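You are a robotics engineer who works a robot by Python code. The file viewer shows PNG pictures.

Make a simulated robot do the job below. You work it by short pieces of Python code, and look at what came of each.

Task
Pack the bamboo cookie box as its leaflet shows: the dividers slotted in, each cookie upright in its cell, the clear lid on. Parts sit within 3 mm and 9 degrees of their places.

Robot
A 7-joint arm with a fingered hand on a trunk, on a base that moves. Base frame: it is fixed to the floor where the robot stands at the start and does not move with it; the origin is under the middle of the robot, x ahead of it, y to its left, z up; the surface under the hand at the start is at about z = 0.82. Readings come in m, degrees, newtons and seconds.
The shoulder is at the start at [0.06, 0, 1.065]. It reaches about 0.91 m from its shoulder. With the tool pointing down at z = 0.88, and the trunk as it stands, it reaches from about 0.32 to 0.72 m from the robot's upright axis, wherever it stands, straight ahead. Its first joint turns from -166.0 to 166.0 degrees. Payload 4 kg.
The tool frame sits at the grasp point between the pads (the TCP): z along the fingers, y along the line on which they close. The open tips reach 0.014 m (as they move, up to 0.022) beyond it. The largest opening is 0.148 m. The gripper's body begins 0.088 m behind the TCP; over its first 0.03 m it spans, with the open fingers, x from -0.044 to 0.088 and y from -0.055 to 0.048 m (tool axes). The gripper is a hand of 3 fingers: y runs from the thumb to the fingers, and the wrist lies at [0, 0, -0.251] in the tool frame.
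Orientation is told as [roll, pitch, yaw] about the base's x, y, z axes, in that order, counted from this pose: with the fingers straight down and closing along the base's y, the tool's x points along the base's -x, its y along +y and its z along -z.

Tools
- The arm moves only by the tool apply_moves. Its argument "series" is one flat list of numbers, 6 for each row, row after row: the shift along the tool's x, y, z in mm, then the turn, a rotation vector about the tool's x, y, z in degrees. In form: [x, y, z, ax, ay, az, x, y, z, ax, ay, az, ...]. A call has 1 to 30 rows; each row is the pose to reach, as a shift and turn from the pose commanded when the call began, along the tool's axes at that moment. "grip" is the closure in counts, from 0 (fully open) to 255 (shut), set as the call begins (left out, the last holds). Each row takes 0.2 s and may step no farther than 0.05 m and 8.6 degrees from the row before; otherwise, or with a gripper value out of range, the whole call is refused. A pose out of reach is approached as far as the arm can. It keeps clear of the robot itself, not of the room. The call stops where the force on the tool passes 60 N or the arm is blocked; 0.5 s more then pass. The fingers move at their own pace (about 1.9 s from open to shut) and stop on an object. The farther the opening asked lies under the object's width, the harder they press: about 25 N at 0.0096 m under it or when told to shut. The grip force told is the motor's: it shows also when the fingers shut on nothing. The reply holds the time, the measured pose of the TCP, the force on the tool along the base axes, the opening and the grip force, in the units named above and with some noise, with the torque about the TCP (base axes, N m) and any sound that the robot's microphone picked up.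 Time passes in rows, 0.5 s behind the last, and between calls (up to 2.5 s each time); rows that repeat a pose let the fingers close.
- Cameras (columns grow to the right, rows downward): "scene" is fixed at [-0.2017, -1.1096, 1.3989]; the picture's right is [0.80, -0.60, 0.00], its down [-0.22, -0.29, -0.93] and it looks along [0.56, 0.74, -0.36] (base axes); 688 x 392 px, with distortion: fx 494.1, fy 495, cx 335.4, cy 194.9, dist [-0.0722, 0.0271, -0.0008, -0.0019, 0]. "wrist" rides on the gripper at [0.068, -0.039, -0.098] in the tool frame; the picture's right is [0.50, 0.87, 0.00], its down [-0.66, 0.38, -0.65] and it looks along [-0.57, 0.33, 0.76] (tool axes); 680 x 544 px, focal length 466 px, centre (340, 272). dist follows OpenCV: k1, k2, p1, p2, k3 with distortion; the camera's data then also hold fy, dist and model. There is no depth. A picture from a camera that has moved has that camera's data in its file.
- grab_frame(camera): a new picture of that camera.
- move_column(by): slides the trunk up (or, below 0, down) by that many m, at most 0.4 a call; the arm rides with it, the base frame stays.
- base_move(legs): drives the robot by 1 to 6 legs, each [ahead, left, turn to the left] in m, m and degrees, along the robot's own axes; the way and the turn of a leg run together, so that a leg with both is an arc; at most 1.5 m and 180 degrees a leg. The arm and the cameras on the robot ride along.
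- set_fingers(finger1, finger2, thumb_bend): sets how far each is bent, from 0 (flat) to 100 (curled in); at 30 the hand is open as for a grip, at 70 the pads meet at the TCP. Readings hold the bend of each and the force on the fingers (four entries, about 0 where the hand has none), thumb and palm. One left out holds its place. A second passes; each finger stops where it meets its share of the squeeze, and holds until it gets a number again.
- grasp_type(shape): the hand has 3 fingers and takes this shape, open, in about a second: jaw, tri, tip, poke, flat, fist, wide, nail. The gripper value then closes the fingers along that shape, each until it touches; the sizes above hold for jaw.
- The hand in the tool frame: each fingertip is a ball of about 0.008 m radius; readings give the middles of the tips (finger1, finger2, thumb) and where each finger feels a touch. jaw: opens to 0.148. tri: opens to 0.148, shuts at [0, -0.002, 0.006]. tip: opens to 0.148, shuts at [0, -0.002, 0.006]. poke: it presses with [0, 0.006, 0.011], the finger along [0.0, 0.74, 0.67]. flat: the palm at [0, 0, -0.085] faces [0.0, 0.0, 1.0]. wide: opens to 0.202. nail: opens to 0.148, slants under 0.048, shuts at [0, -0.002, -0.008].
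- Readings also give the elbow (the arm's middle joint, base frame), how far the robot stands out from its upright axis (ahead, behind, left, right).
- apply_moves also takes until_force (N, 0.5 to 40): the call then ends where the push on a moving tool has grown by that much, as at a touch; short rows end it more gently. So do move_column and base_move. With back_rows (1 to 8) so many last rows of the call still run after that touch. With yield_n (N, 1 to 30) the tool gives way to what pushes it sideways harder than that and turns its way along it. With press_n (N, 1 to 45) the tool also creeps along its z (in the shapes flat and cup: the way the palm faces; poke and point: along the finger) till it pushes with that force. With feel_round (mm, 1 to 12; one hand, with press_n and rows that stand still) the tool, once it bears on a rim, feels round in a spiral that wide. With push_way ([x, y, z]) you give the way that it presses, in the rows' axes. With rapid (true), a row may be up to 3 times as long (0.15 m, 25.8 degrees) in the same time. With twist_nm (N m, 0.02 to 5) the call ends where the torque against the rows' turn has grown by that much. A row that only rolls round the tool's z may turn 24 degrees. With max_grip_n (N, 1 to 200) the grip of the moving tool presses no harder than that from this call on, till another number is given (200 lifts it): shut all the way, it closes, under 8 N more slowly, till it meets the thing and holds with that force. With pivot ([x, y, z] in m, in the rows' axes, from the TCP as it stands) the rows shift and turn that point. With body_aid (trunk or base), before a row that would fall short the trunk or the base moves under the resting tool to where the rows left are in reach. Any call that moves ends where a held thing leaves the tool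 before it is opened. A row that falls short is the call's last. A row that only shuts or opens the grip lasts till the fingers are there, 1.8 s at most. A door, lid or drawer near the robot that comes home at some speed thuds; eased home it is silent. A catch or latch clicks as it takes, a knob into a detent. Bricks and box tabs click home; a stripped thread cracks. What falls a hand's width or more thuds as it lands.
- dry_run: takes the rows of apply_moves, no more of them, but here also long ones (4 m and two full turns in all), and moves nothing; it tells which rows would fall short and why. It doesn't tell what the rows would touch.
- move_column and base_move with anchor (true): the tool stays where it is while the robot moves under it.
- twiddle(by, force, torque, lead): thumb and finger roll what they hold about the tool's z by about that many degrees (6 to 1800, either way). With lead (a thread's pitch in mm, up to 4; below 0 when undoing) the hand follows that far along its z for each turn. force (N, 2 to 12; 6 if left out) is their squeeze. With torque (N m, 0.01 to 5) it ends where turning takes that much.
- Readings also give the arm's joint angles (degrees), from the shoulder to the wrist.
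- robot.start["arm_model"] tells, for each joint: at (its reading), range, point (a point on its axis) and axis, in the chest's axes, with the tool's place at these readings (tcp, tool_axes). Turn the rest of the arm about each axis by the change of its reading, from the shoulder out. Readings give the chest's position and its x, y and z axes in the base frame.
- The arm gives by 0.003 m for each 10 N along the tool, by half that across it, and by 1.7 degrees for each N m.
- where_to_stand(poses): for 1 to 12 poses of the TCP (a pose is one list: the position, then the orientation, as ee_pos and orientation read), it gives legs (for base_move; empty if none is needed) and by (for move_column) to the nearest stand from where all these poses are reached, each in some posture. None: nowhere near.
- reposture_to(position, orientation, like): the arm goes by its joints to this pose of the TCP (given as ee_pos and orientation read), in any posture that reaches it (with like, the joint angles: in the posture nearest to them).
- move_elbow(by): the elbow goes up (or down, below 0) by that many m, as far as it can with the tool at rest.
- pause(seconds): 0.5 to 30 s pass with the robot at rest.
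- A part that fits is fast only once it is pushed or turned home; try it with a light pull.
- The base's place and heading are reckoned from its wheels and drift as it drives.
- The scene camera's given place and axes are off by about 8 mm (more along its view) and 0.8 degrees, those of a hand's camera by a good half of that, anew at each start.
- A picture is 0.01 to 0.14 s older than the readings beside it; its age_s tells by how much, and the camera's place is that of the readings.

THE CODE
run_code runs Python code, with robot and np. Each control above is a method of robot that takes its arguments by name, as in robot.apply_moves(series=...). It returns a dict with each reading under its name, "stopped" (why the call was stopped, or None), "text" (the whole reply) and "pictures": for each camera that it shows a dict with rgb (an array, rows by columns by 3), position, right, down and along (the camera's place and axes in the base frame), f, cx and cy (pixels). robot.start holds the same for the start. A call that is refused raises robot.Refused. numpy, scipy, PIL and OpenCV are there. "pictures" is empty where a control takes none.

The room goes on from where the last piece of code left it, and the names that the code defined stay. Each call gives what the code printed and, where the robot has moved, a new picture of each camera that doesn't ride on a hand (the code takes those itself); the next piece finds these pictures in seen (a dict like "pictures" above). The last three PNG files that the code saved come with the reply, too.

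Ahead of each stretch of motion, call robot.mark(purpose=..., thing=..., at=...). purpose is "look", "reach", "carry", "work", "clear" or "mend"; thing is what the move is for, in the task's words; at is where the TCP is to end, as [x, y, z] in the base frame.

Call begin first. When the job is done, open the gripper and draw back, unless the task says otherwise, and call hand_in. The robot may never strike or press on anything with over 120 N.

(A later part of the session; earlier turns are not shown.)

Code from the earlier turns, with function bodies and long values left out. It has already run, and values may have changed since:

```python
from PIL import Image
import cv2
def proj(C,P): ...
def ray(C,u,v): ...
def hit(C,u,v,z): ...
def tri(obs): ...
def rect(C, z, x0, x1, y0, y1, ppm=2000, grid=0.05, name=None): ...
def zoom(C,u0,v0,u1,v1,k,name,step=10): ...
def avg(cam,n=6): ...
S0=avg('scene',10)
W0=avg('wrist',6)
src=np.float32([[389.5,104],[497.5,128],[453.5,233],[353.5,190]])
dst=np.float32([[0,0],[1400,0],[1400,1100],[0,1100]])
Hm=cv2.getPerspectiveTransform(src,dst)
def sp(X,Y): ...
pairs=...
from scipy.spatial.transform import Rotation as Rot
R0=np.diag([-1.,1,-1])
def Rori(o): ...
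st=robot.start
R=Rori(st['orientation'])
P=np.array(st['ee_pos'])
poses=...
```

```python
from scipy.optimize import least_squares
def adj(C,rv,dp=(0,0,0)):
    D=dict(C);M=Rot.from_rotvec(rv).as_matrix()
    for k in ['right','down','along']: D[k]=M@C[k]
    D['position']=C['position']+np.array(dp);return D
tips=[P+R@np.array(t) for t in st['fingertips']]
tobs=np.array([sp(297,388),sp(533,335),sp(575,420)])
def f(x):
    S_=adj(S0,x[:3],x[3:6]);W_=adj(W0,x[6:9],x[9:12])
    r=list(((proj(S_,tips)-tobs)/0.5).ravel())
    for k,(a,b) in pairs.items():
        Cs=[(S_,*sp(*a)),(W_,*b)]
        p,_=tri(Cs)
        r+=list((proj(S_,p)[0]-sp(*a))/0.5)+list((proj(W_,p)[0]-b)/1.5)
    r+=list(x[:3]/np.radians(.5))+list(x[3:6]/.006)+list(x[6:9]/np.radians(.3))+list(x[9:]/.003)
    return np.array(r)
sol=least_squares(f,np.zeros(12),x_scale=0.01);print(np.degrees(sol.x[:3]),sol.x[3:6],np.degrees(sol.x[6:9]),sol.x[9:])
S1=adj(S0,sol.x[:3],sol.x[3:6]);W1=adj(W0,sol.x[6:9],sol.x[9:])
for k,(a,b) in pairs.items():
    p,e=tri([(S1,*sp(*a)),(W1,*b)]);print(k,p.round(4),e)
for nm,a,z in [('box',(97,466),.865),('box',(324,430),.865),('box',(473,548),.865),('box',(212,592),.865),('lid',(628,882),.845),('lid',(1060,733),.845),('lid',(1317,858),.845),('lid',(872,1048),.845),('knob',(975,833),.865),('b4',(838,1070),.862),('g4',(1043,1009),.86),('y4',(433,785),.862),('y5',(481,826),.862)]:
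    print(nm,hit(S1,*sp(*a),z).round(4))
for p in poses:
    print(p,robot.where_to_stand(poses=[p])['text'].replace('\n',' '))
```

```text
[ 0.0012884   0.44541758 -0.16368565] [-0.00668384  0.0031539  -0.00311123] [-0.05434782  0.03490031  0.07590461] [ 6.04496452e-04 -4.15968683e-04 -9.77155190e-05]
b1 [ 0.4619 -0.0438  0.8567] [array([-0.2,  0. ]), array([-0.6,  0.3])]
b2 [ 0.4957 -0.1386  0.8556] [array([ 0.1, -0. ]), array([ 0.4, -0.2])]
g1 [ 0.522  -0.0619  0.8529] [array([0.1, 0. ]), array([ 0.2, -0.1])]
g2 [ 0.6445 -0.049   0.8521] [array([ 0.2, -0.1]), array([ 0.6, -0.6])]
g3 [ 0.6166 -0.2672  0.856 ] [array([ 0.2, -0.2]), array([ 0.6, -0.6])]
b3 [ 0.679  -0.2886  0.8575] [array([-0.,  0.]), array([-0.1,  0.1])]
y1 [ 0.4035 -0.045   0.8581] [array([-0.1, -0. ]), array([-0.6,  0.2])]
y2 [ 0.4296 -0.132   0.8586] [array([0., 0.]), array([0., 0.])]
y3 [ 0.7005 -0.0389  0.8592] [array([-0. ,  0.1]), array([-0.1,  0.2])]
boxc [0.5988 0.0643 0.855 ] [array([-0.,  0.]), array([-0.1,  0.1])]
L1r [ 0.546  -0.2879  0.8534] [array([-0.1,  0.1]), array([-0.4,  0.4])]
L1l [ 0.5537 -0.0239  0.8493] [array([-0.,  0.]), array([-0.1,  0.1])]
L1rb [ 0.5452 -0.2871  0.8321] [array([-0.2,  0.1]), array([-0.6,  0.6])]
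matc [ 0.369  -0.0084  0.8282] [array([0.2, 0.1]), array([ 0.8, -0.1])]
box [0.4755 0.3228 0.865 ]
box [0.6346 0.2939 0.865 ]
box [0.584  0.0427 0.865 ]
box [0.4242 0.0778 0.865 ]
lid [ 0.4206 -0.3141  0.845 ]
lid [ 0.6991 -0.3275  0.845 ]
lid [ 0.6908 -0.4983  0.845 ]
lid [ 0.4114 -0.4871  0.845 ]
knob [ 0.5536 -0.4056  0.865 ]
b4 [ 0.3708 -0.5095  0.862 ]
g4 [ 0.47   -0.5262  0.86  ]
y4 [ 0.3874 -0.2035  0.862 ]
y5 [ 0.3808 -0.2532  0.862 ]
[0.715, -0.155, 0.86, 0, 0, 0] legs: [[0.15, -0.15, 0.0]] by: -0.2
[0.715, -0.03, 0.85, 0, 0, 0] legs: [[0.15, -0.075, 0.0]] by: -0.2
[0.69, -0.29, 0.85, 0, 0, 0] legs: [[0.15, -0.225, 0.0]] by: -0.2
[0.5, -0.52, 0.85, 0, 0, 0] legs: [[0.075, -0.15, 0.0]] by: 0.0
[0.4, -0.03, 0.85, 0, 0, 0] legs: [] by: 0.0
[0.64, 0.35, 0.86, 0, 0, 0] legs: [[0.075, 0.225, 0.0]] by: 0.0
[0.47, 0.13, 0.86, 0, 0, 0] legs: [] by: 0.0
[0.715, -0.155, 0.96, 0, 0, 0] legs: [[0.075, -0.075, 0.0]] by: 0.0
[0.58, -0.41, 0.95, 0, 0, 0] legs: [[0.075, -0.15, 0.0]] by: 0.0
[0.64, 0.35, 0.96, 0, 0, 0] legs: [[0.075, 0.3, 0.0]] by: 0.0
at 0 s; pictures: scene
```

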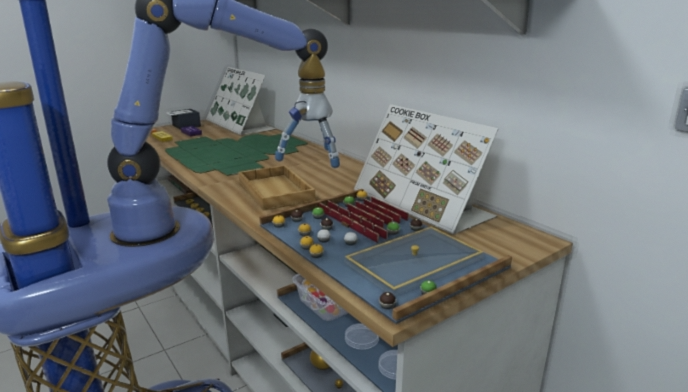

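```python
zoom(S0,0,180,420,392,4,'a.png',20)
AM=robot.start['arm_model']
def fk(q):
    T=np.eye(4)
    for i in range(7):
        M=Rot.from_rotvec(np.array(AM['axis'][i])/np.linalg.norm(AM['axis'][i])*np.radians(q[i]-AM['at'][i])).as_matrix()
        p=np.array(AM['point'][i]);Ti=np.eye(4);Ti[:3,:3]=M;Ti[:3,3]=p-M@p;T=T@Ti
    return T[:3,:3]@np.array(AM['tcp'])+T[:3,3], T[:3,:3]@np.array(AM['tool_axes']).T
def ik(p,yaw,chest):
    Rt=Rori([0,0,yaw]);lo,hi=np.array(AM['range']).T
    az=np.degrees(np.arctan2(p[1]-chest[1],p[0]-chest[0]-.06))
    q0=np.array([-az,20,0,90,0,70,np.clip(-90+az-yaw,-170,170)])
    def f(q):
        a,b=fk(q);return np.r_[(a+chest-p)*1000,np.degrees(Rot.from_matrix(b@Rt.T).as_rotvec())*5,q[2]*.01]
    s=least_squares(f,q0,bounds=(lo,hi));return s.x.round(0),np.linalg.norm(s.fun[:6]).round(1)
T_=[(0.70,-0.155,.85),(0.70,-0.155,.93),(0.70,-0.04,.85),(0.68,-0.29,.85),(0.68,-0.29,.92),(0.47,-0.526,.85),(0.37,-.51,.85),(0.40,-0.045,.85),(.385,-.2,.85),(0.62,0.29,.85),(.62,.29,.92),(.555,-.405,.93)]
for ch in [(0,0,1.065),(0.04,-0.06,1.065)]:
    print(ch)
    for p in T_: print(p,*ik(np.array(p),-90,np.array(ch)))
for u,v,z in [(213,238,.85),(213,238,.9),(235,388,.15),(235,388,.3),(229,372,.05),(229,372,.1),(397,338,.82)]:
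    print(u,v,z,hit(S1,u,v,z).round(3))
```

```text
(0, 0, 1.065)
(0.7, -0.155, 0.85) [ 14.  74.  -0.  26.   0.  80. -14.] 0.0
(0.7, -0.155, 0.93) [ 13.  74.  -3.  13.   3.  93. -14.] 3.4
(0.7, -0.04, 0.85) [ 4. 66. -0. 42.  0. 72. -4.] 0.0
(0.68, -0.29, 0.85) [ 24.  81.  -8.  13.   8.  85. -26.] 16.0
(0.68, -0.29, 0.92) [ 24.  75.  -9.  13.   9.  90. -26.] 21.5
(0.47, -0.526, 0.85) [ 52.  81.  -3.  13.   3.  86. -52.] 2.8
(0.37, -0.51, 0.85) [ 59.  55.  -0.  64.   0.  61. -59.] 0.0
(0.4, -0.045, 0.85) [  8.  21.   0. 130.  -0.  29.  -8.] 0.0
(0.385, -0.2, 0.85) [ 32.  25.   0. 122.  -0.  33. -32.] 0.0
(0.62, 0.29, 0.85) [-27.  63.  -0.  49.   0.  68.  27.] 0.0
(0.62, 0.29, 0.92) [-27.  59.  -0.  44.   0.  77.  27.] 0.0
(0.555, -0.405, 0.93) [ 39.  62.  -0.  36.  -0.  82. -39.] 0.0
(0.04, -0.06, 1.065)
(0.7, -0.155, 0.85) [ 9. 57. -0. 60.  0. 63. -9.] 0.0
(0.7, -0.155, 0.93) [ 9. 52. -0. 55.  0. 72. -9.] 0.0
(0.7, -0.04, 0.85) [-2. 56. -0. 63.  0. 61.  2.] 0.0
(0.68, -0.29, 0.85) [ 22.  61.  -0.  52.   0.  67. -22.] 0.0
(0.68, -0.29, 0.92) [ 22.  57.  -0.  48.   0.  75. -22.] 0.0
(0.47, -0.526, 0.85) [ 52.  55.  -0.  65.   0.  60. -52.] 0.0
(0.37, -0.51, 0.85) [ 59.  43.  -0.  88.   0.  49. -59.] 0.0
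(0.4, -0.045, 0.85) [ -3.  16.   0. 138.  -0.  25.   3.] 0.0
(0.385, -0.2, 0.85) [ 26.  18.   0. 135.  -0.  27. -26.] 0.0
(0.62, 0.29, 0.85) [-34.  62.  -0.  51.   0.  67.  34.] 0.0
(0.62, 0.29, 0.92) [-34.  58.  -0.  46.   0.  76.  34.] 0.0
(0.555, -0.405, 0.93) [ 37.  44.  -0.  70.   0.  66. -37.] 0.0
213 238 0.85 [ 0.213 -0.047  0.85 ]
213 238 0.9 [ 0.175 -0.144  0.9  ]
235 388 0.15 [0.317 0.17  0.15 ]
235 388 0.3 [0.254 0.017 0.3  ]
229 372 0.05 [0.381 0.366 0.05 ]
229 372 0.1 [0.359 0.312 0.1  ]
397 338 0.82 [ 0.329 -0.583  0.82 ]
at 0 s; pictures: a.png
```

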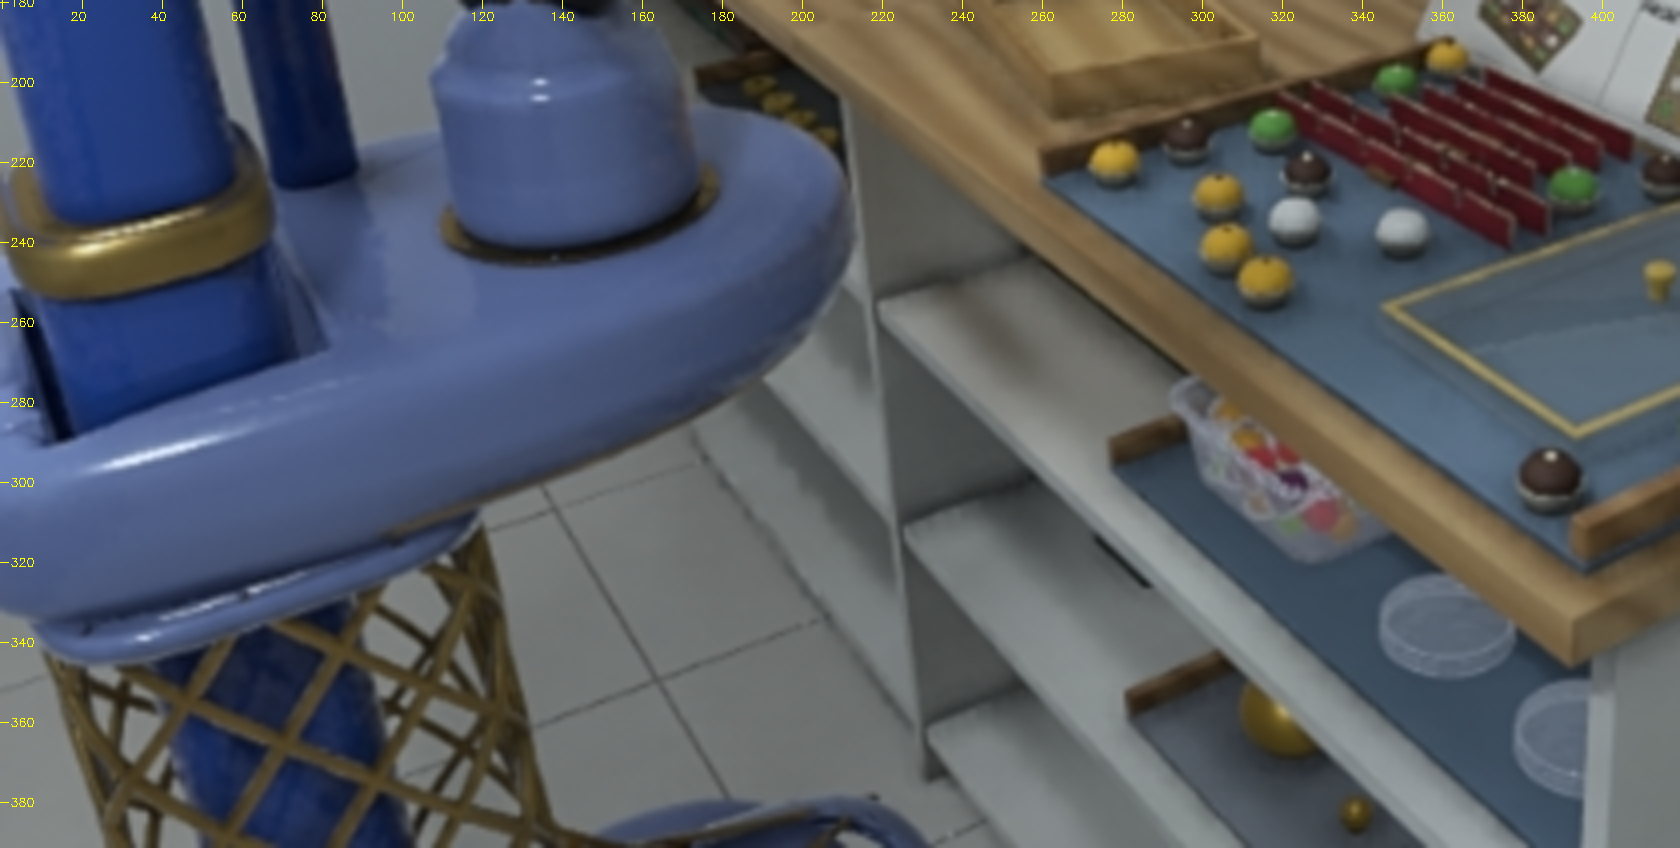

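```python
import pickle
CAM_P=np.array([0.068,-0.039,-0.098])
fr=[robot.grab_frame(camera='wrist')['pictures']['wrist'] for _ in range(6)]
print(np.array([np.r_[f['position'],f['right']] for f in fr]))
robot.mark(purpose='reach',thing='first long divider',at=[0.55,-0.156,0.85])
r=robot.base_move(legs=[[0.03,-0.06,0]])
print(r['text'])
V={'w0':W0}
V['w1']=avg('wrist',6)
Image.fromarray(V['w1']['rgb']).resize((1360,1088),Image.LANCZOS).save('w.png')
```

```text
[[ 3.6650e-01 -2.1280e-01  1.1536e+00 -5.0090e-01  8.6550e-01  8.0000e-04]
 [ 3.6650e-01 -2.1280e-01  1.1536e+00 -5.0090e-01  8.6550e-01  8.0000e-04]
 [ 3.6650e-01 -2.1280e-01  1.1536e+00 -5.0090e-01  8.6550e-01  8.0000e-04]
 [ 3.6650e-01 -2.1280e-01  1.1536e+00 -5.0090e-01  8.6550e-01  8.0000e-04]
 [ 3.6650e-01 -2.1280e-01  1.1536e+00 -5.0090e-01  8.6550e-01  8.0000e-04]
 [ 3.6650e-01 -2.1280e-01  1.1536e+00 -5.0090e-01  8.6550e-01  8.0000e-04]]
time: 1.2
ee_pos: [0.4663, -0.2326, 1.0547]
orientation: [0.0, -0.1, -0.1]
force: [0.3, 0.2, -0.3]
moment: [0.01, 0.02, -0.01]
gripper_width: 0.1475
finger_force: 0.0
shape: jaw
bend: [30.0, 30.0, 30.0]
finger forces: [0.1, 0.1, 0.0, 0.0, 0.0, 0.0]
fingertips: [[0.0709, 0.041, 0.0059], [-0.0711, 0.0408, 0.0056], [0.0, -0.0811, 0.0057]]
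joint angles: [27.0, 10.6, 2.5, 100.5, -0.5, 68.9, -114.4]
elbow: [0.178, -0.1027, 1.3899]
trunk travel left (down, up): [-0.5, 0.09]
robot x, y, heading: [0.0278, -0.0597, 0.1]
stands out: [0.517, 0.317, 0.311, 0.305]
chest position: [0.0301, -0.0583, 1.0649]
chest axes: [[1.0, -0.0004, -0.0002], [0.0004, 1.0, 0.0002], [0.0002, -0.0002, 1.0]]
at 1 s; pictures: scene, w.png
```

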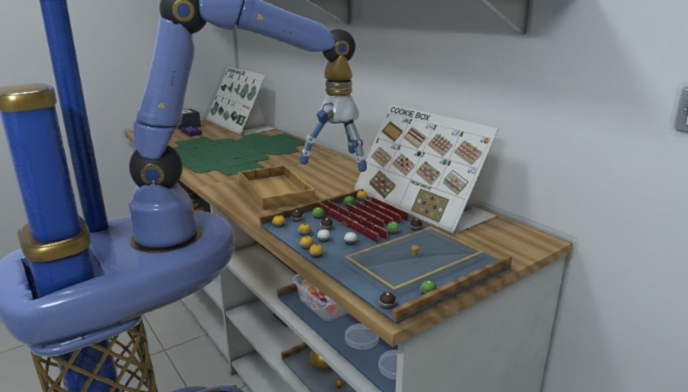

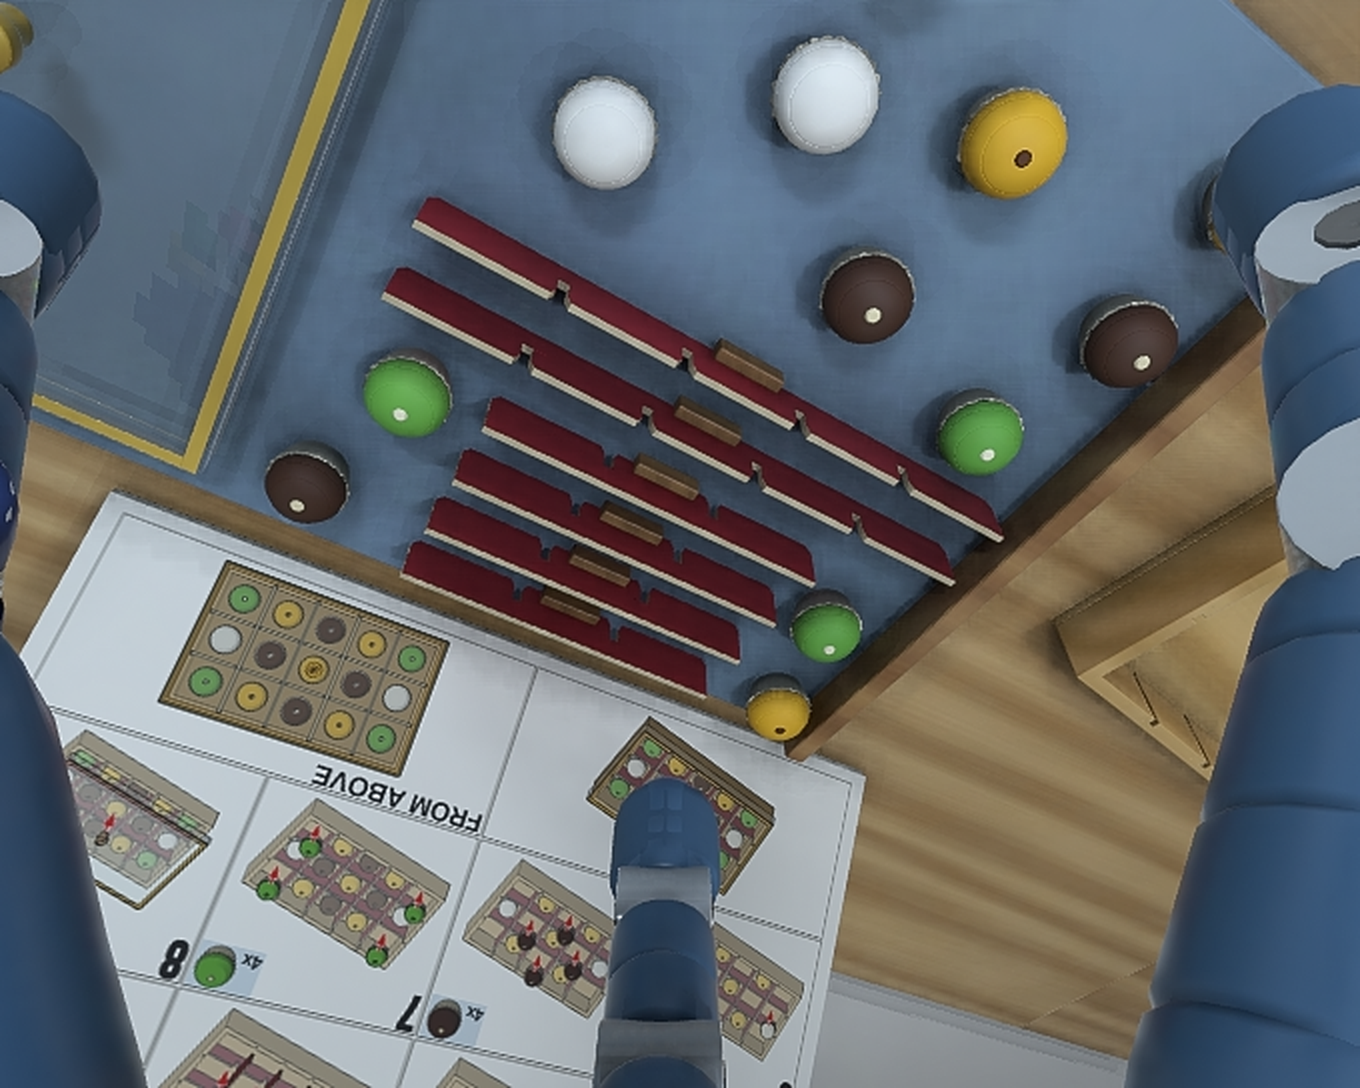

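```python
for k in V: print(k,[V[k][j].round(4) for j in ['position','right','down','along']])
g=robot.grab_frame(camera='wrist');print(g['text'],g['taken'])
print({k:v for k,v in g['pictures']['wrist'].items() if k!='rgb'})
print({k:v for k,v in r.items() if k not in('pictures','text')})
a,b=fk(r['joint angles']);print(a+np.array(r['chest position']))
a,b=fk(st['joint angles']);print(a+np.array(st['chest position']))
d=robot.dry_run(series=[0,0,0,0,0,0]);print(d['text'])
```

```text
w0 [array([ 0.3665, -0.2128,  1.1536]), array([-5.009e-01,  8.655e-01,  8.000e-04]), array([0.6543, 0.378 , 0.6549]), array([ 0.5666,  0.3286, -0.7556])]
w1 [array([ 0.398 , -0.2722,  1.1531]), array([-4.994e-01,  8.663e-01,  3.000e-04]), array([0.6549, 0.3773, 0.6548]), array([ 0.5671,  0.3273, -0.7558])]
taken 
{'position': array([ 0.398 , -0.2722,  1.1531]), 'right': array([-4.994e-01,  8.663e-01,  3.000e-04]), 'down': array([0.6549, 0.3773, 0.6548]), 'along': array([ 0.5671,  0.3273, -0.7558]), 'f': 465.6, 'cx': 340.0, 'cy': 272.0, 'age_s': 0.021}
{'stopped': None, 'time': 1.2, 'ee_pos': [0.4663, -0.2326, 1.0547], 'orientation': [0.0, -0.1, -0.1], 'force': [0.3, 0.2, -0.3], 'moment': [0.01, 0.02, -0.01], 'gripper_width': 0.1475, 'finger_force': 0.0, 'shape': 'jaw', 'bend': [30.0, 30.0, 30.0], 'finger forces': [0.1, 0.1, 0.0, 0.0, 0.0, 0.0], 'fingertips': [[0.0709, 0.041, 0.0059], [-0.0711, 0.0408, 0.0056], [0.0, -0.0811, 0.0057]], 'joint angles': [27.0, 10.6, 2.5, 100.5, -0.5, 68.9, -114.4], 'elbow': [0.178, -0.1027, 1.3899], 'trunk travel left (down, up)': [-0.5, 0.09], 'robot x, y, heading': [0.0278, -0.0597, 0.1], 'stands out': [0.517, 0.317, 0.311, 0.305], 'chest position': [0.0301, -0.0583, 1.0649], 'chest axes': [[1.0, -0.0004, -0.0002], [0.0004, 1.0, 0.0002], [0.0002, -0.0002, 1.0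]]}
[ 0.4646431  -0.23148327  1.05627102]
[ 0.4344431  -0.17308327  1.05667102]
every row is in reach
fingertips at the last pose, as now bent (base frame): [[0.394, -0.191, 1.05], [0.536, -0.191, 1.05], [0.465, -0.314, 1.05]]
at 1 s; pictures: scene
```

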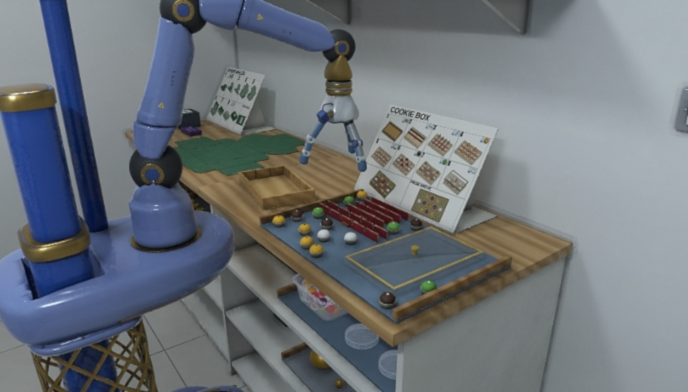

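```python
LOG=[]
MP=np.array([0.068,-0.039,-0.098])
c30,s30=np.cos(np.radians(30)),.5
def Rcam(C): 
    M=np.stack([C['right'],C['down'],C['along']],1);u,_,vt=np.linalg.svd(M);return u@vt
# nominal mount (tool <- camera), refined from the log later
MR=Rori([0,-0.05,-0.05]).T@Rcam(W0)
def toolpose(C):
    Rt=Rcam(C)@MR.T;return C['position']-Rt@MP,Rt
def ori(Rt,near=None):
    e=Rot.from_matrix(Rt@R0.T).as_euler('xyz',degrees=True)
    if near is not None: e[2]+=360*np.round((near-e[2])/360)
    return e
CMD=np.r_[0.4657,-0.2322,1.0558,0,0,-0.1]
def rows_to(poses,base=None):
    base=CMD if base is None else base
    Rb=Rori(base[3:]);out=[]
    for q in poses:
        out+=list(Rb.T@(q[:3]-base[:3])*1000)+list(np.degrees(Rot.from_matrix(Rb.T@Rori(q[3:])).as_rotvec()))
    return [float(round(x,3)) for x in out]
def P6(p,yaw=None,roll=0,pitch=0):
    return np.r_[p,roll,pitch,CMD[5] if yaw is None else yaw].astype(float)
def plan(wps,v=0.042,w=8.0,blend=0.03,acc=0.014,start=None):
    pts=[CMD.copy() if start is None else start]+[np.array(x,float) for x in wps]
    sc=np.r_[1,1,1,[v/w]*3]
    def dist(a,b): return max(np.linalg.norm(a[:3]-b[:3]),np.linalg.norm((a-b)[3:])*v/w)
    dense=[pts[0]]
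    for i in range(1,len(pts)-1):
        a,b,c=pts[i-1:i+2];bl=blend[i-1] if hasattr(blend,'__len__') else blend
        la=min(bl/max(dist(a,b),1e-9),.5 if i>1 else .9);lc=min(bl/max(dist(b,c),1e-9),.5 if i<len(pts)-2 else .9)
        p0=b+(a-b)*la;p2=b+(c-b)*lc
        for t in np.linspace(0,1,15): dense.append((1-t)**2*p0+2*t*(1-t)*b+t*t*p2)
    dense.append(pts[-1]);dense=np.array(dense)
    s=np.r_[0,np.cumsum([dist(a,b) for a,b in zip(dense[:-1],dense[1:])])];L=s[-1]
    n=1
    while True:
        k=np.arange(n);stp=np.minimum(np.minimum(acc*(k+.7),acc*(n-k-.4)),v)
        if stp.sum()>=L: break
        n+=1
    ss=np.cumsum(stp)/stp.sum()*L
    return [np.array([np.interp(x,s,dense[:,j]) for j in range(6)]) for x in ss]
last=r
def brief(r):
    print('t',r['time'],'stop',r['stopped'],'ee',r['ee_pos'],r['orientation'],'F',r['force'],'M',r['moment'],'w',r['gripper_width'],'ff',r['finger_force'],r['finger forces'],{k:v for k,v in r.items() if 'sound' in k or 'heard' in k or 'touch' in k})
def run(poses,quiet=False,**kw):
    global CMD,last
    for i in range(0,len(poses),30):
        ch=poses[i:i+30]
        r=robot.apply_moves(series=rows_to(ch),**kw);last=r
        if r['stopped']:
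            e=np.array(r['orientation'],float);e[2]+=360*np.round((ch[-1][5]-e[2])/360)
            CMD=np.r_[r['ee_pos'],ch[-1][3:] if np.abs(ch[-1][3:]-ch[0][3:]).max()<1e-6 else e];break
        CMD=ch[-1].copy()
    if not quiet: brief(r)
    return r
def go(wps,grip=None,v=0.042,w=8.0,blend=0.03,acc=0.014,**kw):
    if grip is not None: kw['grip']=int(grip)
    return run(plan(wps,v,w,blend,acc),**kw)
def snap(name,n=3,show=None):
    C=avg('wrist',n);C['cmd']=CMD.copy();C['r']={k:v for k,v in last.items() if k!='pictures'};V[name]=C
    p,Rt=toolpose(C);print(name,'tool',p.round(4),ori(Rt,CMD[5]).round(2),'cmd',CMD.round(4))
    if show: Image.fromarray(C['rgb']).resize((1360,1088),Image.LANCZOS).save(show)
    return C
np.set_printoptions(suppress=True,linewidth=160)
robot.mark(purpose='reach',thing='first long divider',at=[0.553,-0.157,0.85])
go([P6([0.505,-0.195,1.0],-45)],grip=100);snap('w2',show='a.png')
go([P6([0.553,-0.157,0.915],-91)],grip=200);snap('w3',show='b.png')
print(last['text'])
```

```text
t 3.5 stop None ee [0.5044, -0.1935, 1.0003] [-0.1, 0.0, -44.8] F [0.3, 0.1, -0.5] M [-0.04, 0.01, -0.01] w 0.0898 ff 0.0 [0.0, 0.1, 0.0, 0.0, 0.1, 0.0] {}
w2 tool [ 0.5052 -0.1935  1.0002] [ -0.21   0.04 -45.04] cmd [  0.505  -0.195   1.      0.      0.    -45.   ]
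t 5.7 stop None ee [0.5533, -0.1559, 0.9161] [-0.1, 0.0, -90.9] F [0.0, 0.3, -0.6] M [-0.02, 0.01, 0.0] w 0.0313 ff 0.1 [0.1, 0.1, 0.0, 0.0, 0.0, 0.0] {}
w3 tool [ 0.5526 -0.1565  0.9155] [ -0.29  -0.19 -90.91] cmd [  0.553  -0.157   0.915   0.      0.    -91.   ]
time: 5.7
ee_pos: [0.5533, -0.1559, 0.9161]
orientation: [-0.1, 0.0, -90.9]
force: [0.0, 0.3, -0.6]
moment: [-0.02, 0.01, 0.0]
gripper_width: 0.0313
finger_force: 0.1
shape: jaw
bend: [61.0, 62.0, 62.0]
finger forces: [0.1, 0.1, 0.0, 0.0, 0.0, 0.0]
fingertips: [[0.0218, 0.0112, 0.0058], [-0.021, 0.0105, 0.0056], [-0.0005, -0.0247, 0.0055]]
joint angles: [6.0, 29.6, -7.6, 99.2, 4.6, 51.5, -14.7]
elbow: [0.2851, -0.082, 1.3426]
joints allow a turn about the tool's z of: [230.0, -210.0]
trunk travel left (down, up): [-0.5, 0.09]
robot x, y, heading: [0.0276, -0.0593, 0.1]
stands out: [0.574, 0.317, 0.311, 0.305]
chest position: [0.0297, -0.0578, 1.0649]
chest axes: [[1.0, -0.0004, 0.0], [0.0004, 1.0, 0.0], [0.0, 0.0, 1.0]]
at 6 s; pictures: scene, a.png, b.png
```

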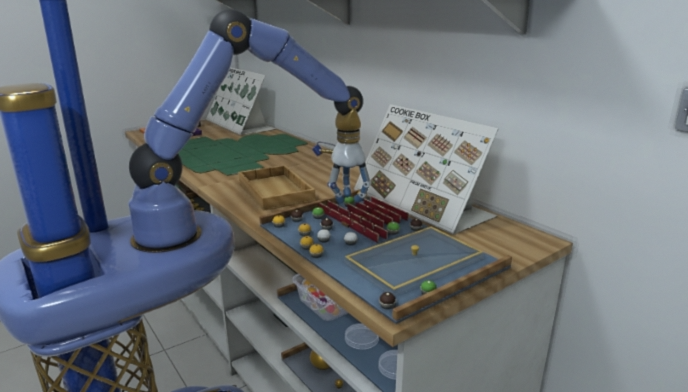

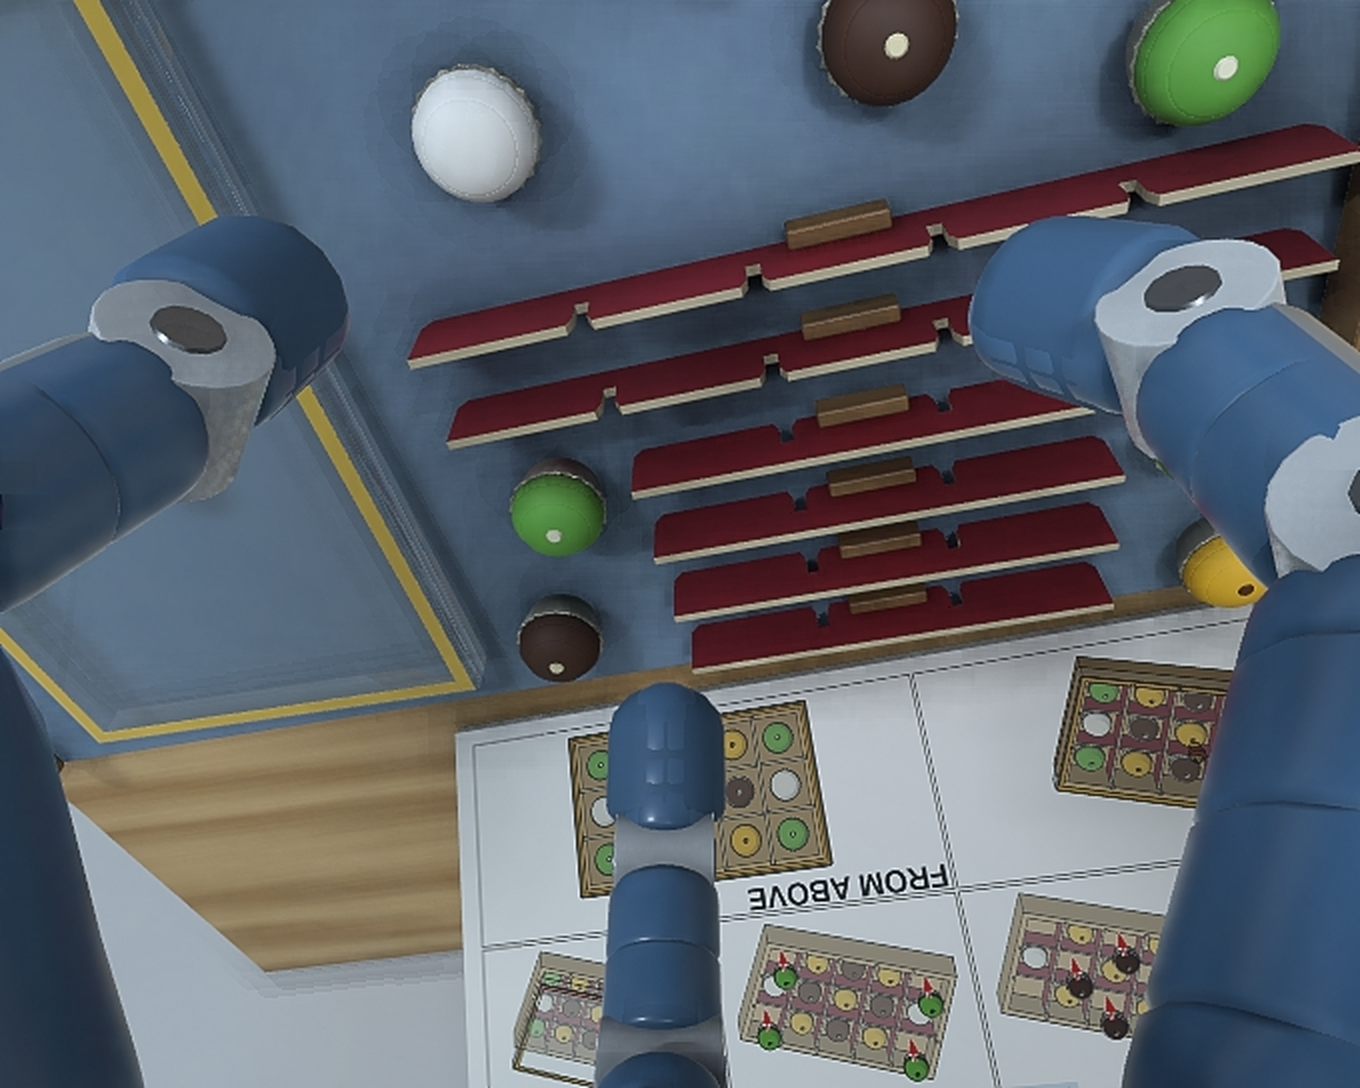

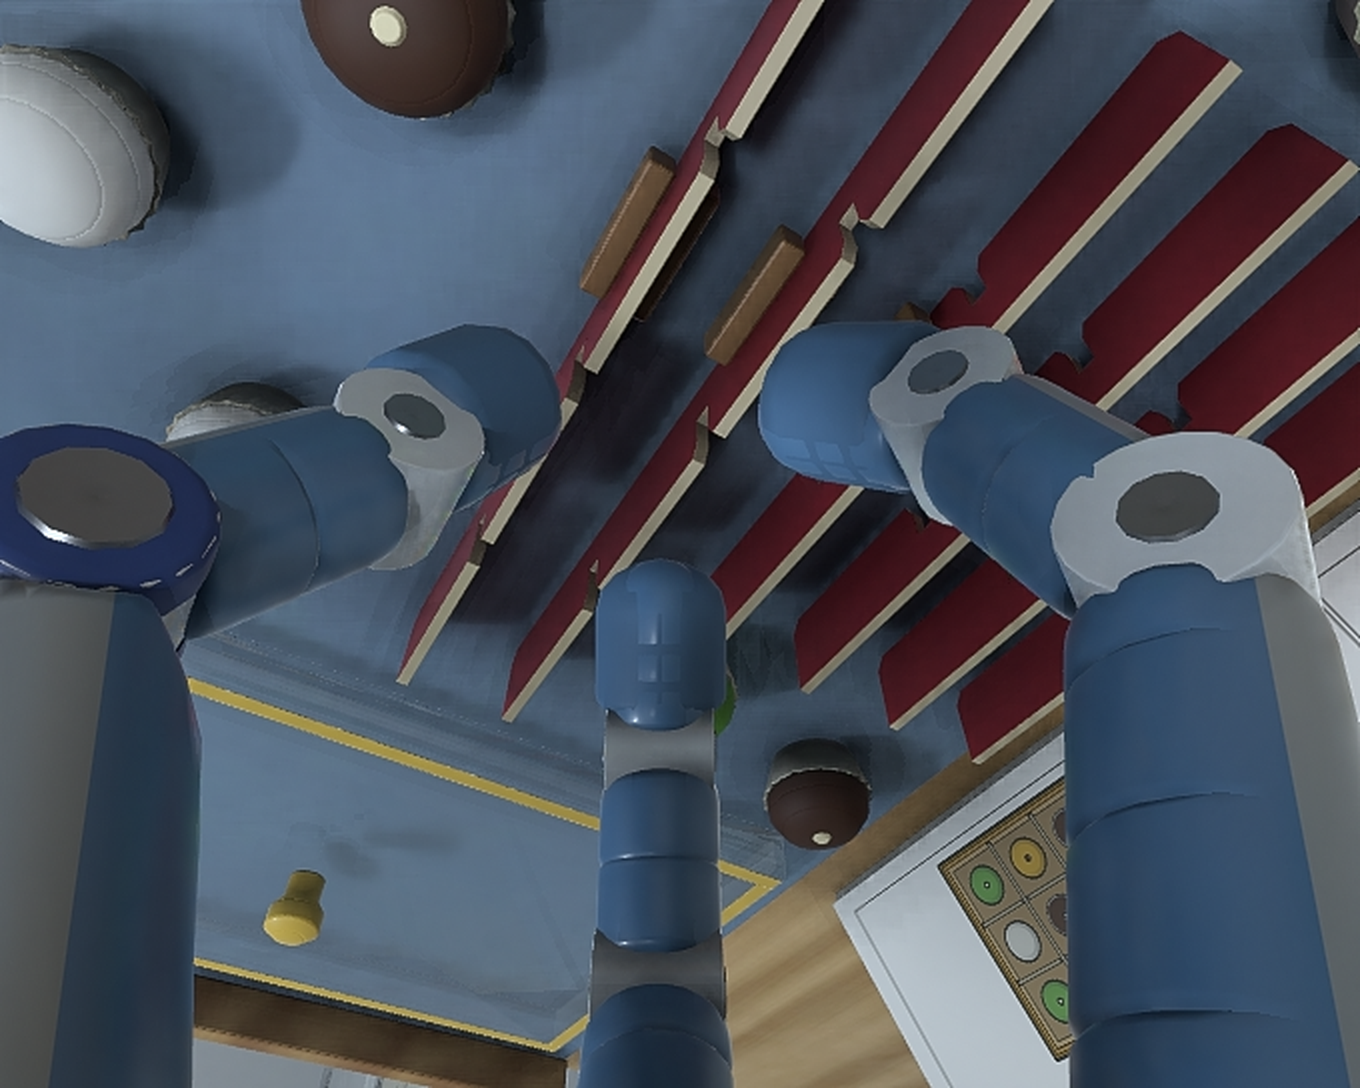

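```python
from scipy.ndimage import map_coordinates,gaussian_filter
def h2(X,Y): return ((X+.5)/2-.5,(Y+.5)/2-.5)
def dot(C,u,v,rad=9):
    im=C['rgb'].astype(float);u0,v0=int(round(u)),int(round(v))
    ya,xa=max(v0-rad,0),max(u0-rad,0)
    p=im[ya:v0+rad+1,xa:u0+rad+1];c=im[v0-1:v0+2,u0-1:u0+2].mean((0,1))
    bg=np.median(np.r_[p[0],p[-1],p[:,0],p[:,-1]],0);d=c-bg
    a=np.clip(((p-bg)@d)/(d@d),0,1)
    n,lab=cv2.connectedComponents((a>.5).astype(np.uint8));m=lab==lab[v0-ya,u0-xa]
    m=cv2.dilate(m.astype(np.uint8),np.ones((3,3)))>0;a=np.clip((a-.2)/.6,0,1)*m
    yy,xx=np.mgrid[:a.shape[0],:a.shape[1]];return (xa+(a*xx).sum()/a.sum(),ya+(a*yy).sum()/a.sum())
DOT={'b2':{'w0':(679,307),'w1':(872,314),'w2':(896,44),'w3':(387,26)},'g1':{'w0':(815,447),'w1':(987,454),'w2':(1225,67)},
'g3':{'w0':(220,407),'w1':(399,414),'w2':(553,536)},'b3':{'w0':(130,499),'w1':(297,505),'w2':(556,667),'w3':(821,838)},
'y3':{'w0':(647,726),'w1':(779,730),'w2':(1245,589)},'g2':{'w0':(685,644),'w1':(829,649)},'b1':{'w0':(957,354),'w1':(1141,362)},'y2':{'w0':(807,148),'w1':(1022,158)}}
OBS={k:{n:dot(V[n],*h2(*p),rad=13 if (k,n)==('b2','w3') else 8) for n,p in d.items()} for k,d in DOT.items()}
MAN={'L1r':{'w0':(207.5,213.5),'w1':(414,222),'w2':(410,364),'w3':(402,683)},'L2r':{'w0':(187.5,288),'w1':(383,295),'w2':(448,445),'w3':(508,720)},
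'S1r':{'w0':(307,421),'w1':(484,428),'w2':(633,495)},'S2r':{'w0':(286,475),'w1':(454,482),'w2':(655,560),'w3':(806,691)},
'S3r':{'w0':(265,524),'w1':(426,529),'w2':(675,617),'w3':(895,728)},'S4r':{'w0':(247,569),'w1':(401,573),'w2':(693,670),'w3':(977,762)},
'S1l':{'w0':(662,578),'w1':(814,583),'w3':(1236,66)},'S2l':{'w0':(630,619),'w1':(775,624),'w2':(1124,479),'w3':(1353,165)},
'S3l':{'w0':(599,657),'w1':(739,660),'w2':(1118,545)},'L2l':{'w0':(803,577),'w1':(954,582),'w2':(1338,264)},'L1l':{'w0':(844,532),'w1':(1002,538)},
'lidc':{'w1':(195,472),'w2':(475,689),'w3':(781,882)},'leaf':{'w1':(111,490),'w2':(456,730),'w3':(835,901)}}
for k,d in MAN.items(): OBS[k]={n:h2(*p) for n,p in d.items()}
def camx(C,he,dv=np.zeros(6)):
    # he: mount correction (camera-frame rotvec, tool-frame shift); dv: per-view world correction
    p,Rt=toolpose(C);Rt=Rot.from_rotvec(dv[:3]).as_matrix()@Rt;p=p+dv[3:]
    M=Rt@MR@Rot.from_rotvec(he[:3]).as_matrix()
    return dict(rgb=C['rgb'],position=p+Rt@(MP+he[3:6]),right=M[:,0],down=M[:,1],along=M[:,2],f=C['f'],cx=C['cx'],cy=C['cy'])
names=['w0','w1','w2','w3'];keys=list(OBS)
X0=np.array([tri([(V[n],*o) for n,o in OBS[k].items()])[0] for k in keys])
def fba(x,sv):
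    he=x[:6];dv=x[6:6+6*len(names)].reshape(-1,6);X=x[6+6*len(names):].reshape(-1,3)
    Cs={n:camx(V[n],he,dv[i]) for i,n in enumerate(names)};r=[]
    for k,p in zip(keys,X):
        for n,o in OBS[k].items(): r+=list((proj(Cs[n],p)[0]-o)/(.25 if k in DOT else .6))
    r+=list(he[:3]/np.radians(.4))+list(he[3:]/.004)
    for i,n in enumerate(names):
        r+=list(dv[i,:3]/np.radians(sv*100 if n!='w0' else .15))+list(dv[i,3:]/(sv if n!='w0' else .002))
    return np.array(r)
for sv in [.00005,.0006]:
    s=least_squares(fba,np.r_[np.zeros(6+6*len(names)),X0.ravel()],x_scale=.001,args=(sv,))
    print('cost',s.cost,len(s.fun),np.degrees(s.x[:3]).round(2),(s.x[3:6]*1000).round(2))
    dv=s.x[6:30].reshape(-1,6);print(np.c_[np.degrees(dv[:,:3]),dv[:,3:]*1000].round(2))
    for k,p in zip(keys,s.x[30:].reshape(-1,3)):print(k,p.round(4))
```

```text
cost 37.71148442651249 164 [-0.22  1.02 -1.47] [ 1.73 -1.93  0.17]
[[-0.12  0.07 -0.13 -1.19 -0.55  0.13]
 [ 0.   -0.    0.    0.02  0.04  0.02]
 [-0.    0.   -0.   -0.06 -0.06 -0.04]
 [ 0.   -0.   -0.    0.04  0.02  0.02]]
b2 [ 0.4914 -0.1376  0.8571]
g1 [ 0.5143 -0.0614  0.8561]
g3 [ 0.617  -0.2629  0.857 ]
b3 [ 0.6805 -0.2828  0.8575]
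y3 [ 0.6956 -0.0307  0.8582]
g2 [ 0.6345 -0.0463  0.8578]
b1 [ 0.4551 -0.0428  0.8558]
y2 [ 0.4259 -0.1315  0.8551]
L1r [ 0.5462 -0.2853  0.8534]
L2r [ 0.5763 -0.2851  0.8535]
S1r [ 0.6089 -0.233   0.8532]
S2r [ 0.6386 -0.2327  0.8537]
S3r [ 0.6687 -0.2328  0.8533]
S4r [ 0.6985 -0.2326  0.8535]
S1l [ 0.6068 -0.0755  0.854 ]
S2l [ 0.6357 -0.0755  0.8552]
S3l [ 0.6675 -0.0745  0.8535]
L2l [ 0.5746 -0.0228  0.8531]
L1l [ 0.5439 -0.0238  0.8537]
lidc [ 0.6946 -0.3234  0.8486]
leaf [ 0.746  -0.3567  0.826 ]
cost 13.76036976728846 164 [ 0.04  0.08 -0.17] [0.99 1.91 0.02]
[[-0.04 -0.01 -0.14  0.49  0.13 -0.04]
 [ 0.02 -0.   -0.01  0.05  0.34  0.16]
 [-0.02  0.01  0.04 -0.45 -0.5  -0.31]
 [ 0.01 -0.01 -0.01  0.36  0.14  0.15]]
b2 [ 0.4941 -0.1368  0.8576]
g1 [ 0.5184 -0.0623  0.8582]
g3 [ 0.6153 -0.2649  0.8576]
b3 [ 0.6784 -0.2866  0.8573]
y3 [ 0.6999 -0.0362  0.8586]
g2 [ 0.6385 -0.0503  0.8588]
b1 [ 0.4602 -0.0421  0.8581]
y2 [ 0.4289 -0.1292  0.8573]
L1r [ 0.5447 -0.2854  0.8533]
L2r [ 0.5747 -0.286   0.8534]
S1r [ 0.608 -0.235  0.854]
S2r [ 0.6381 -0.2355  0.8537]
S3r [ 0.668  -0.2365  0.8533]
S4r [ 0.6977 -0.2371  0.8535]
S1l [ 0.6112 -0.078   0.8542]
S2l [ 0.6402 -0.0788  0.8551]
S3l [ 0.6705 -0.0791  0.8542]
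L2l [ 0.5796 -0.0253  0.8545]
L1l [ 0.549  -0.0256  0.8553]
lidc [ 0.6914 -0.3274  0.8482]
leaf [ 0.7416 -0.3619  0.8254]
at 6 s; pictures: none, as the robot has not moved
```

```python
HE=s.x[:6].copy();DV={n:dv[i].copy() for i,n in enumerate(names)}
def cam(n): return camx(V[n],HE,DV.get(n,np.zeros(6)))
def Rz(d): return Rot.from_euler('z',d,degrees=True).as_matrix()
def chan(C,kind):
    im=C['rgb'].astype(float)
    return {'G':im[...,1],'RB':im[...,0]-im[...,2],'RG':im[...,0]-im[...,1],'L':im.mean(2)}[kind]
def findedge(img,uv,nrm,rng,sign=0,tang=None):
    # subpixel strongest edge along the normal; returns offset, strength
    t=np.arange(-rng-1,rng+1.01,.25);tg=np.stack([-nrm[:,1],nrm[:,0]],1);prof=0
    for a in (-1.5,-.75,0,.75,1.5):
        q=uv[:,None,:]+t[None,:,None]*nrm[:,None,:]+a*tg[:,None,:]
        prof=prof+map_coordinates(img,[q[...,1],q[...,0]],order=1,mode='nearest')/5
    g=(prof[:,6:]-prof[:,:-6]);tt=t[3:-3]
    g=np.abs(g) if np.all(sign==0) else g*np.reshape(sign,(-1,1))
    i=g.argmax(1);off=np.zeros(len(uv));st=g.max(1)
    for j in range(len(uv)):
        if i[j]==0 or i[j]==len(tt)-1: st[j]=0;continue
        lo,hi=max(i[j]-5,0),i[j]+6;w=np.clip(g[j,lo:hi]-.55*g[j,i[j]],0,None)
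        off[j]=(w*tt[lo:hi]).sum()/max(w.sum(),1e-9)
    return off,st
def draw(C,segs,name=None,k=2,box=None,col=(0,255,255),pts=None):
    u0,v0,u1,v1=box or (0,0,680,544)
    im=np.ascontiguousarray(cv2.resize(C['rgb'][v0:v1,u0:u1],None,fx=k,fy=k,interpolation=cv2.INTER_CUBIC))
    for a,b in segs:
        q=proj(C,np.linspace(a,b,12));q=q[q[:,0]>-9e3]
        if len(q)>1: cv2.polylines(im,[np.int32(np.clip(((q-[u0,v0]+.5)*k-.5)*16,-1e7,1e7))],False,col,1,cv2.LINE_AA,4)
    if pts is not None:
        for q in pts: cv2.circle(im,tuple(np.int32(((q-[u0,v0]+.5)*k-.5)*16)),24,(255,255,0),-1,cv2.LINE_AA,4)
    if name: Image.fromarray(im).save(name)
    return im
def divsegs(c,Rm,L,t,H,long=True,pitch=.052):
    # c: centre of top face, local x along, z up
    S=[]
    for y in (-t/2,t/2): S+=[((-L/2,y,0),(L/2,y,0))]
    for x in (-L/2,L/2):
        S+=[((x,-t/2,0),(x,t/2,0))]
        for y in (-t/2,t/2): S+=[((x,y,0),(x,y,-H))]
    for y in (-t/2,t/2): S+=[((-L/2,y,-H),(L/2,y,-H))]
    return [(c+Rm@np.array(a),c+Rm@np.array(b)) for a,b in S]
segs=[]
for i in range(6):
    segs+=divsegs(np.array([[.5468,.577,.6095,.6392,.6692,.699][i],-.1555-.0005*i,.854]),Rz(89),.26 if i<2 else .157,.003,.025)
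draw(cam('w3'),segs,'a.png',4,(170,0,560,390))
draw(cam('w2'),segs,'b.png',4,(190,80,600,350))
```

```text
at 6 s; pictures: a.png, b.png
```

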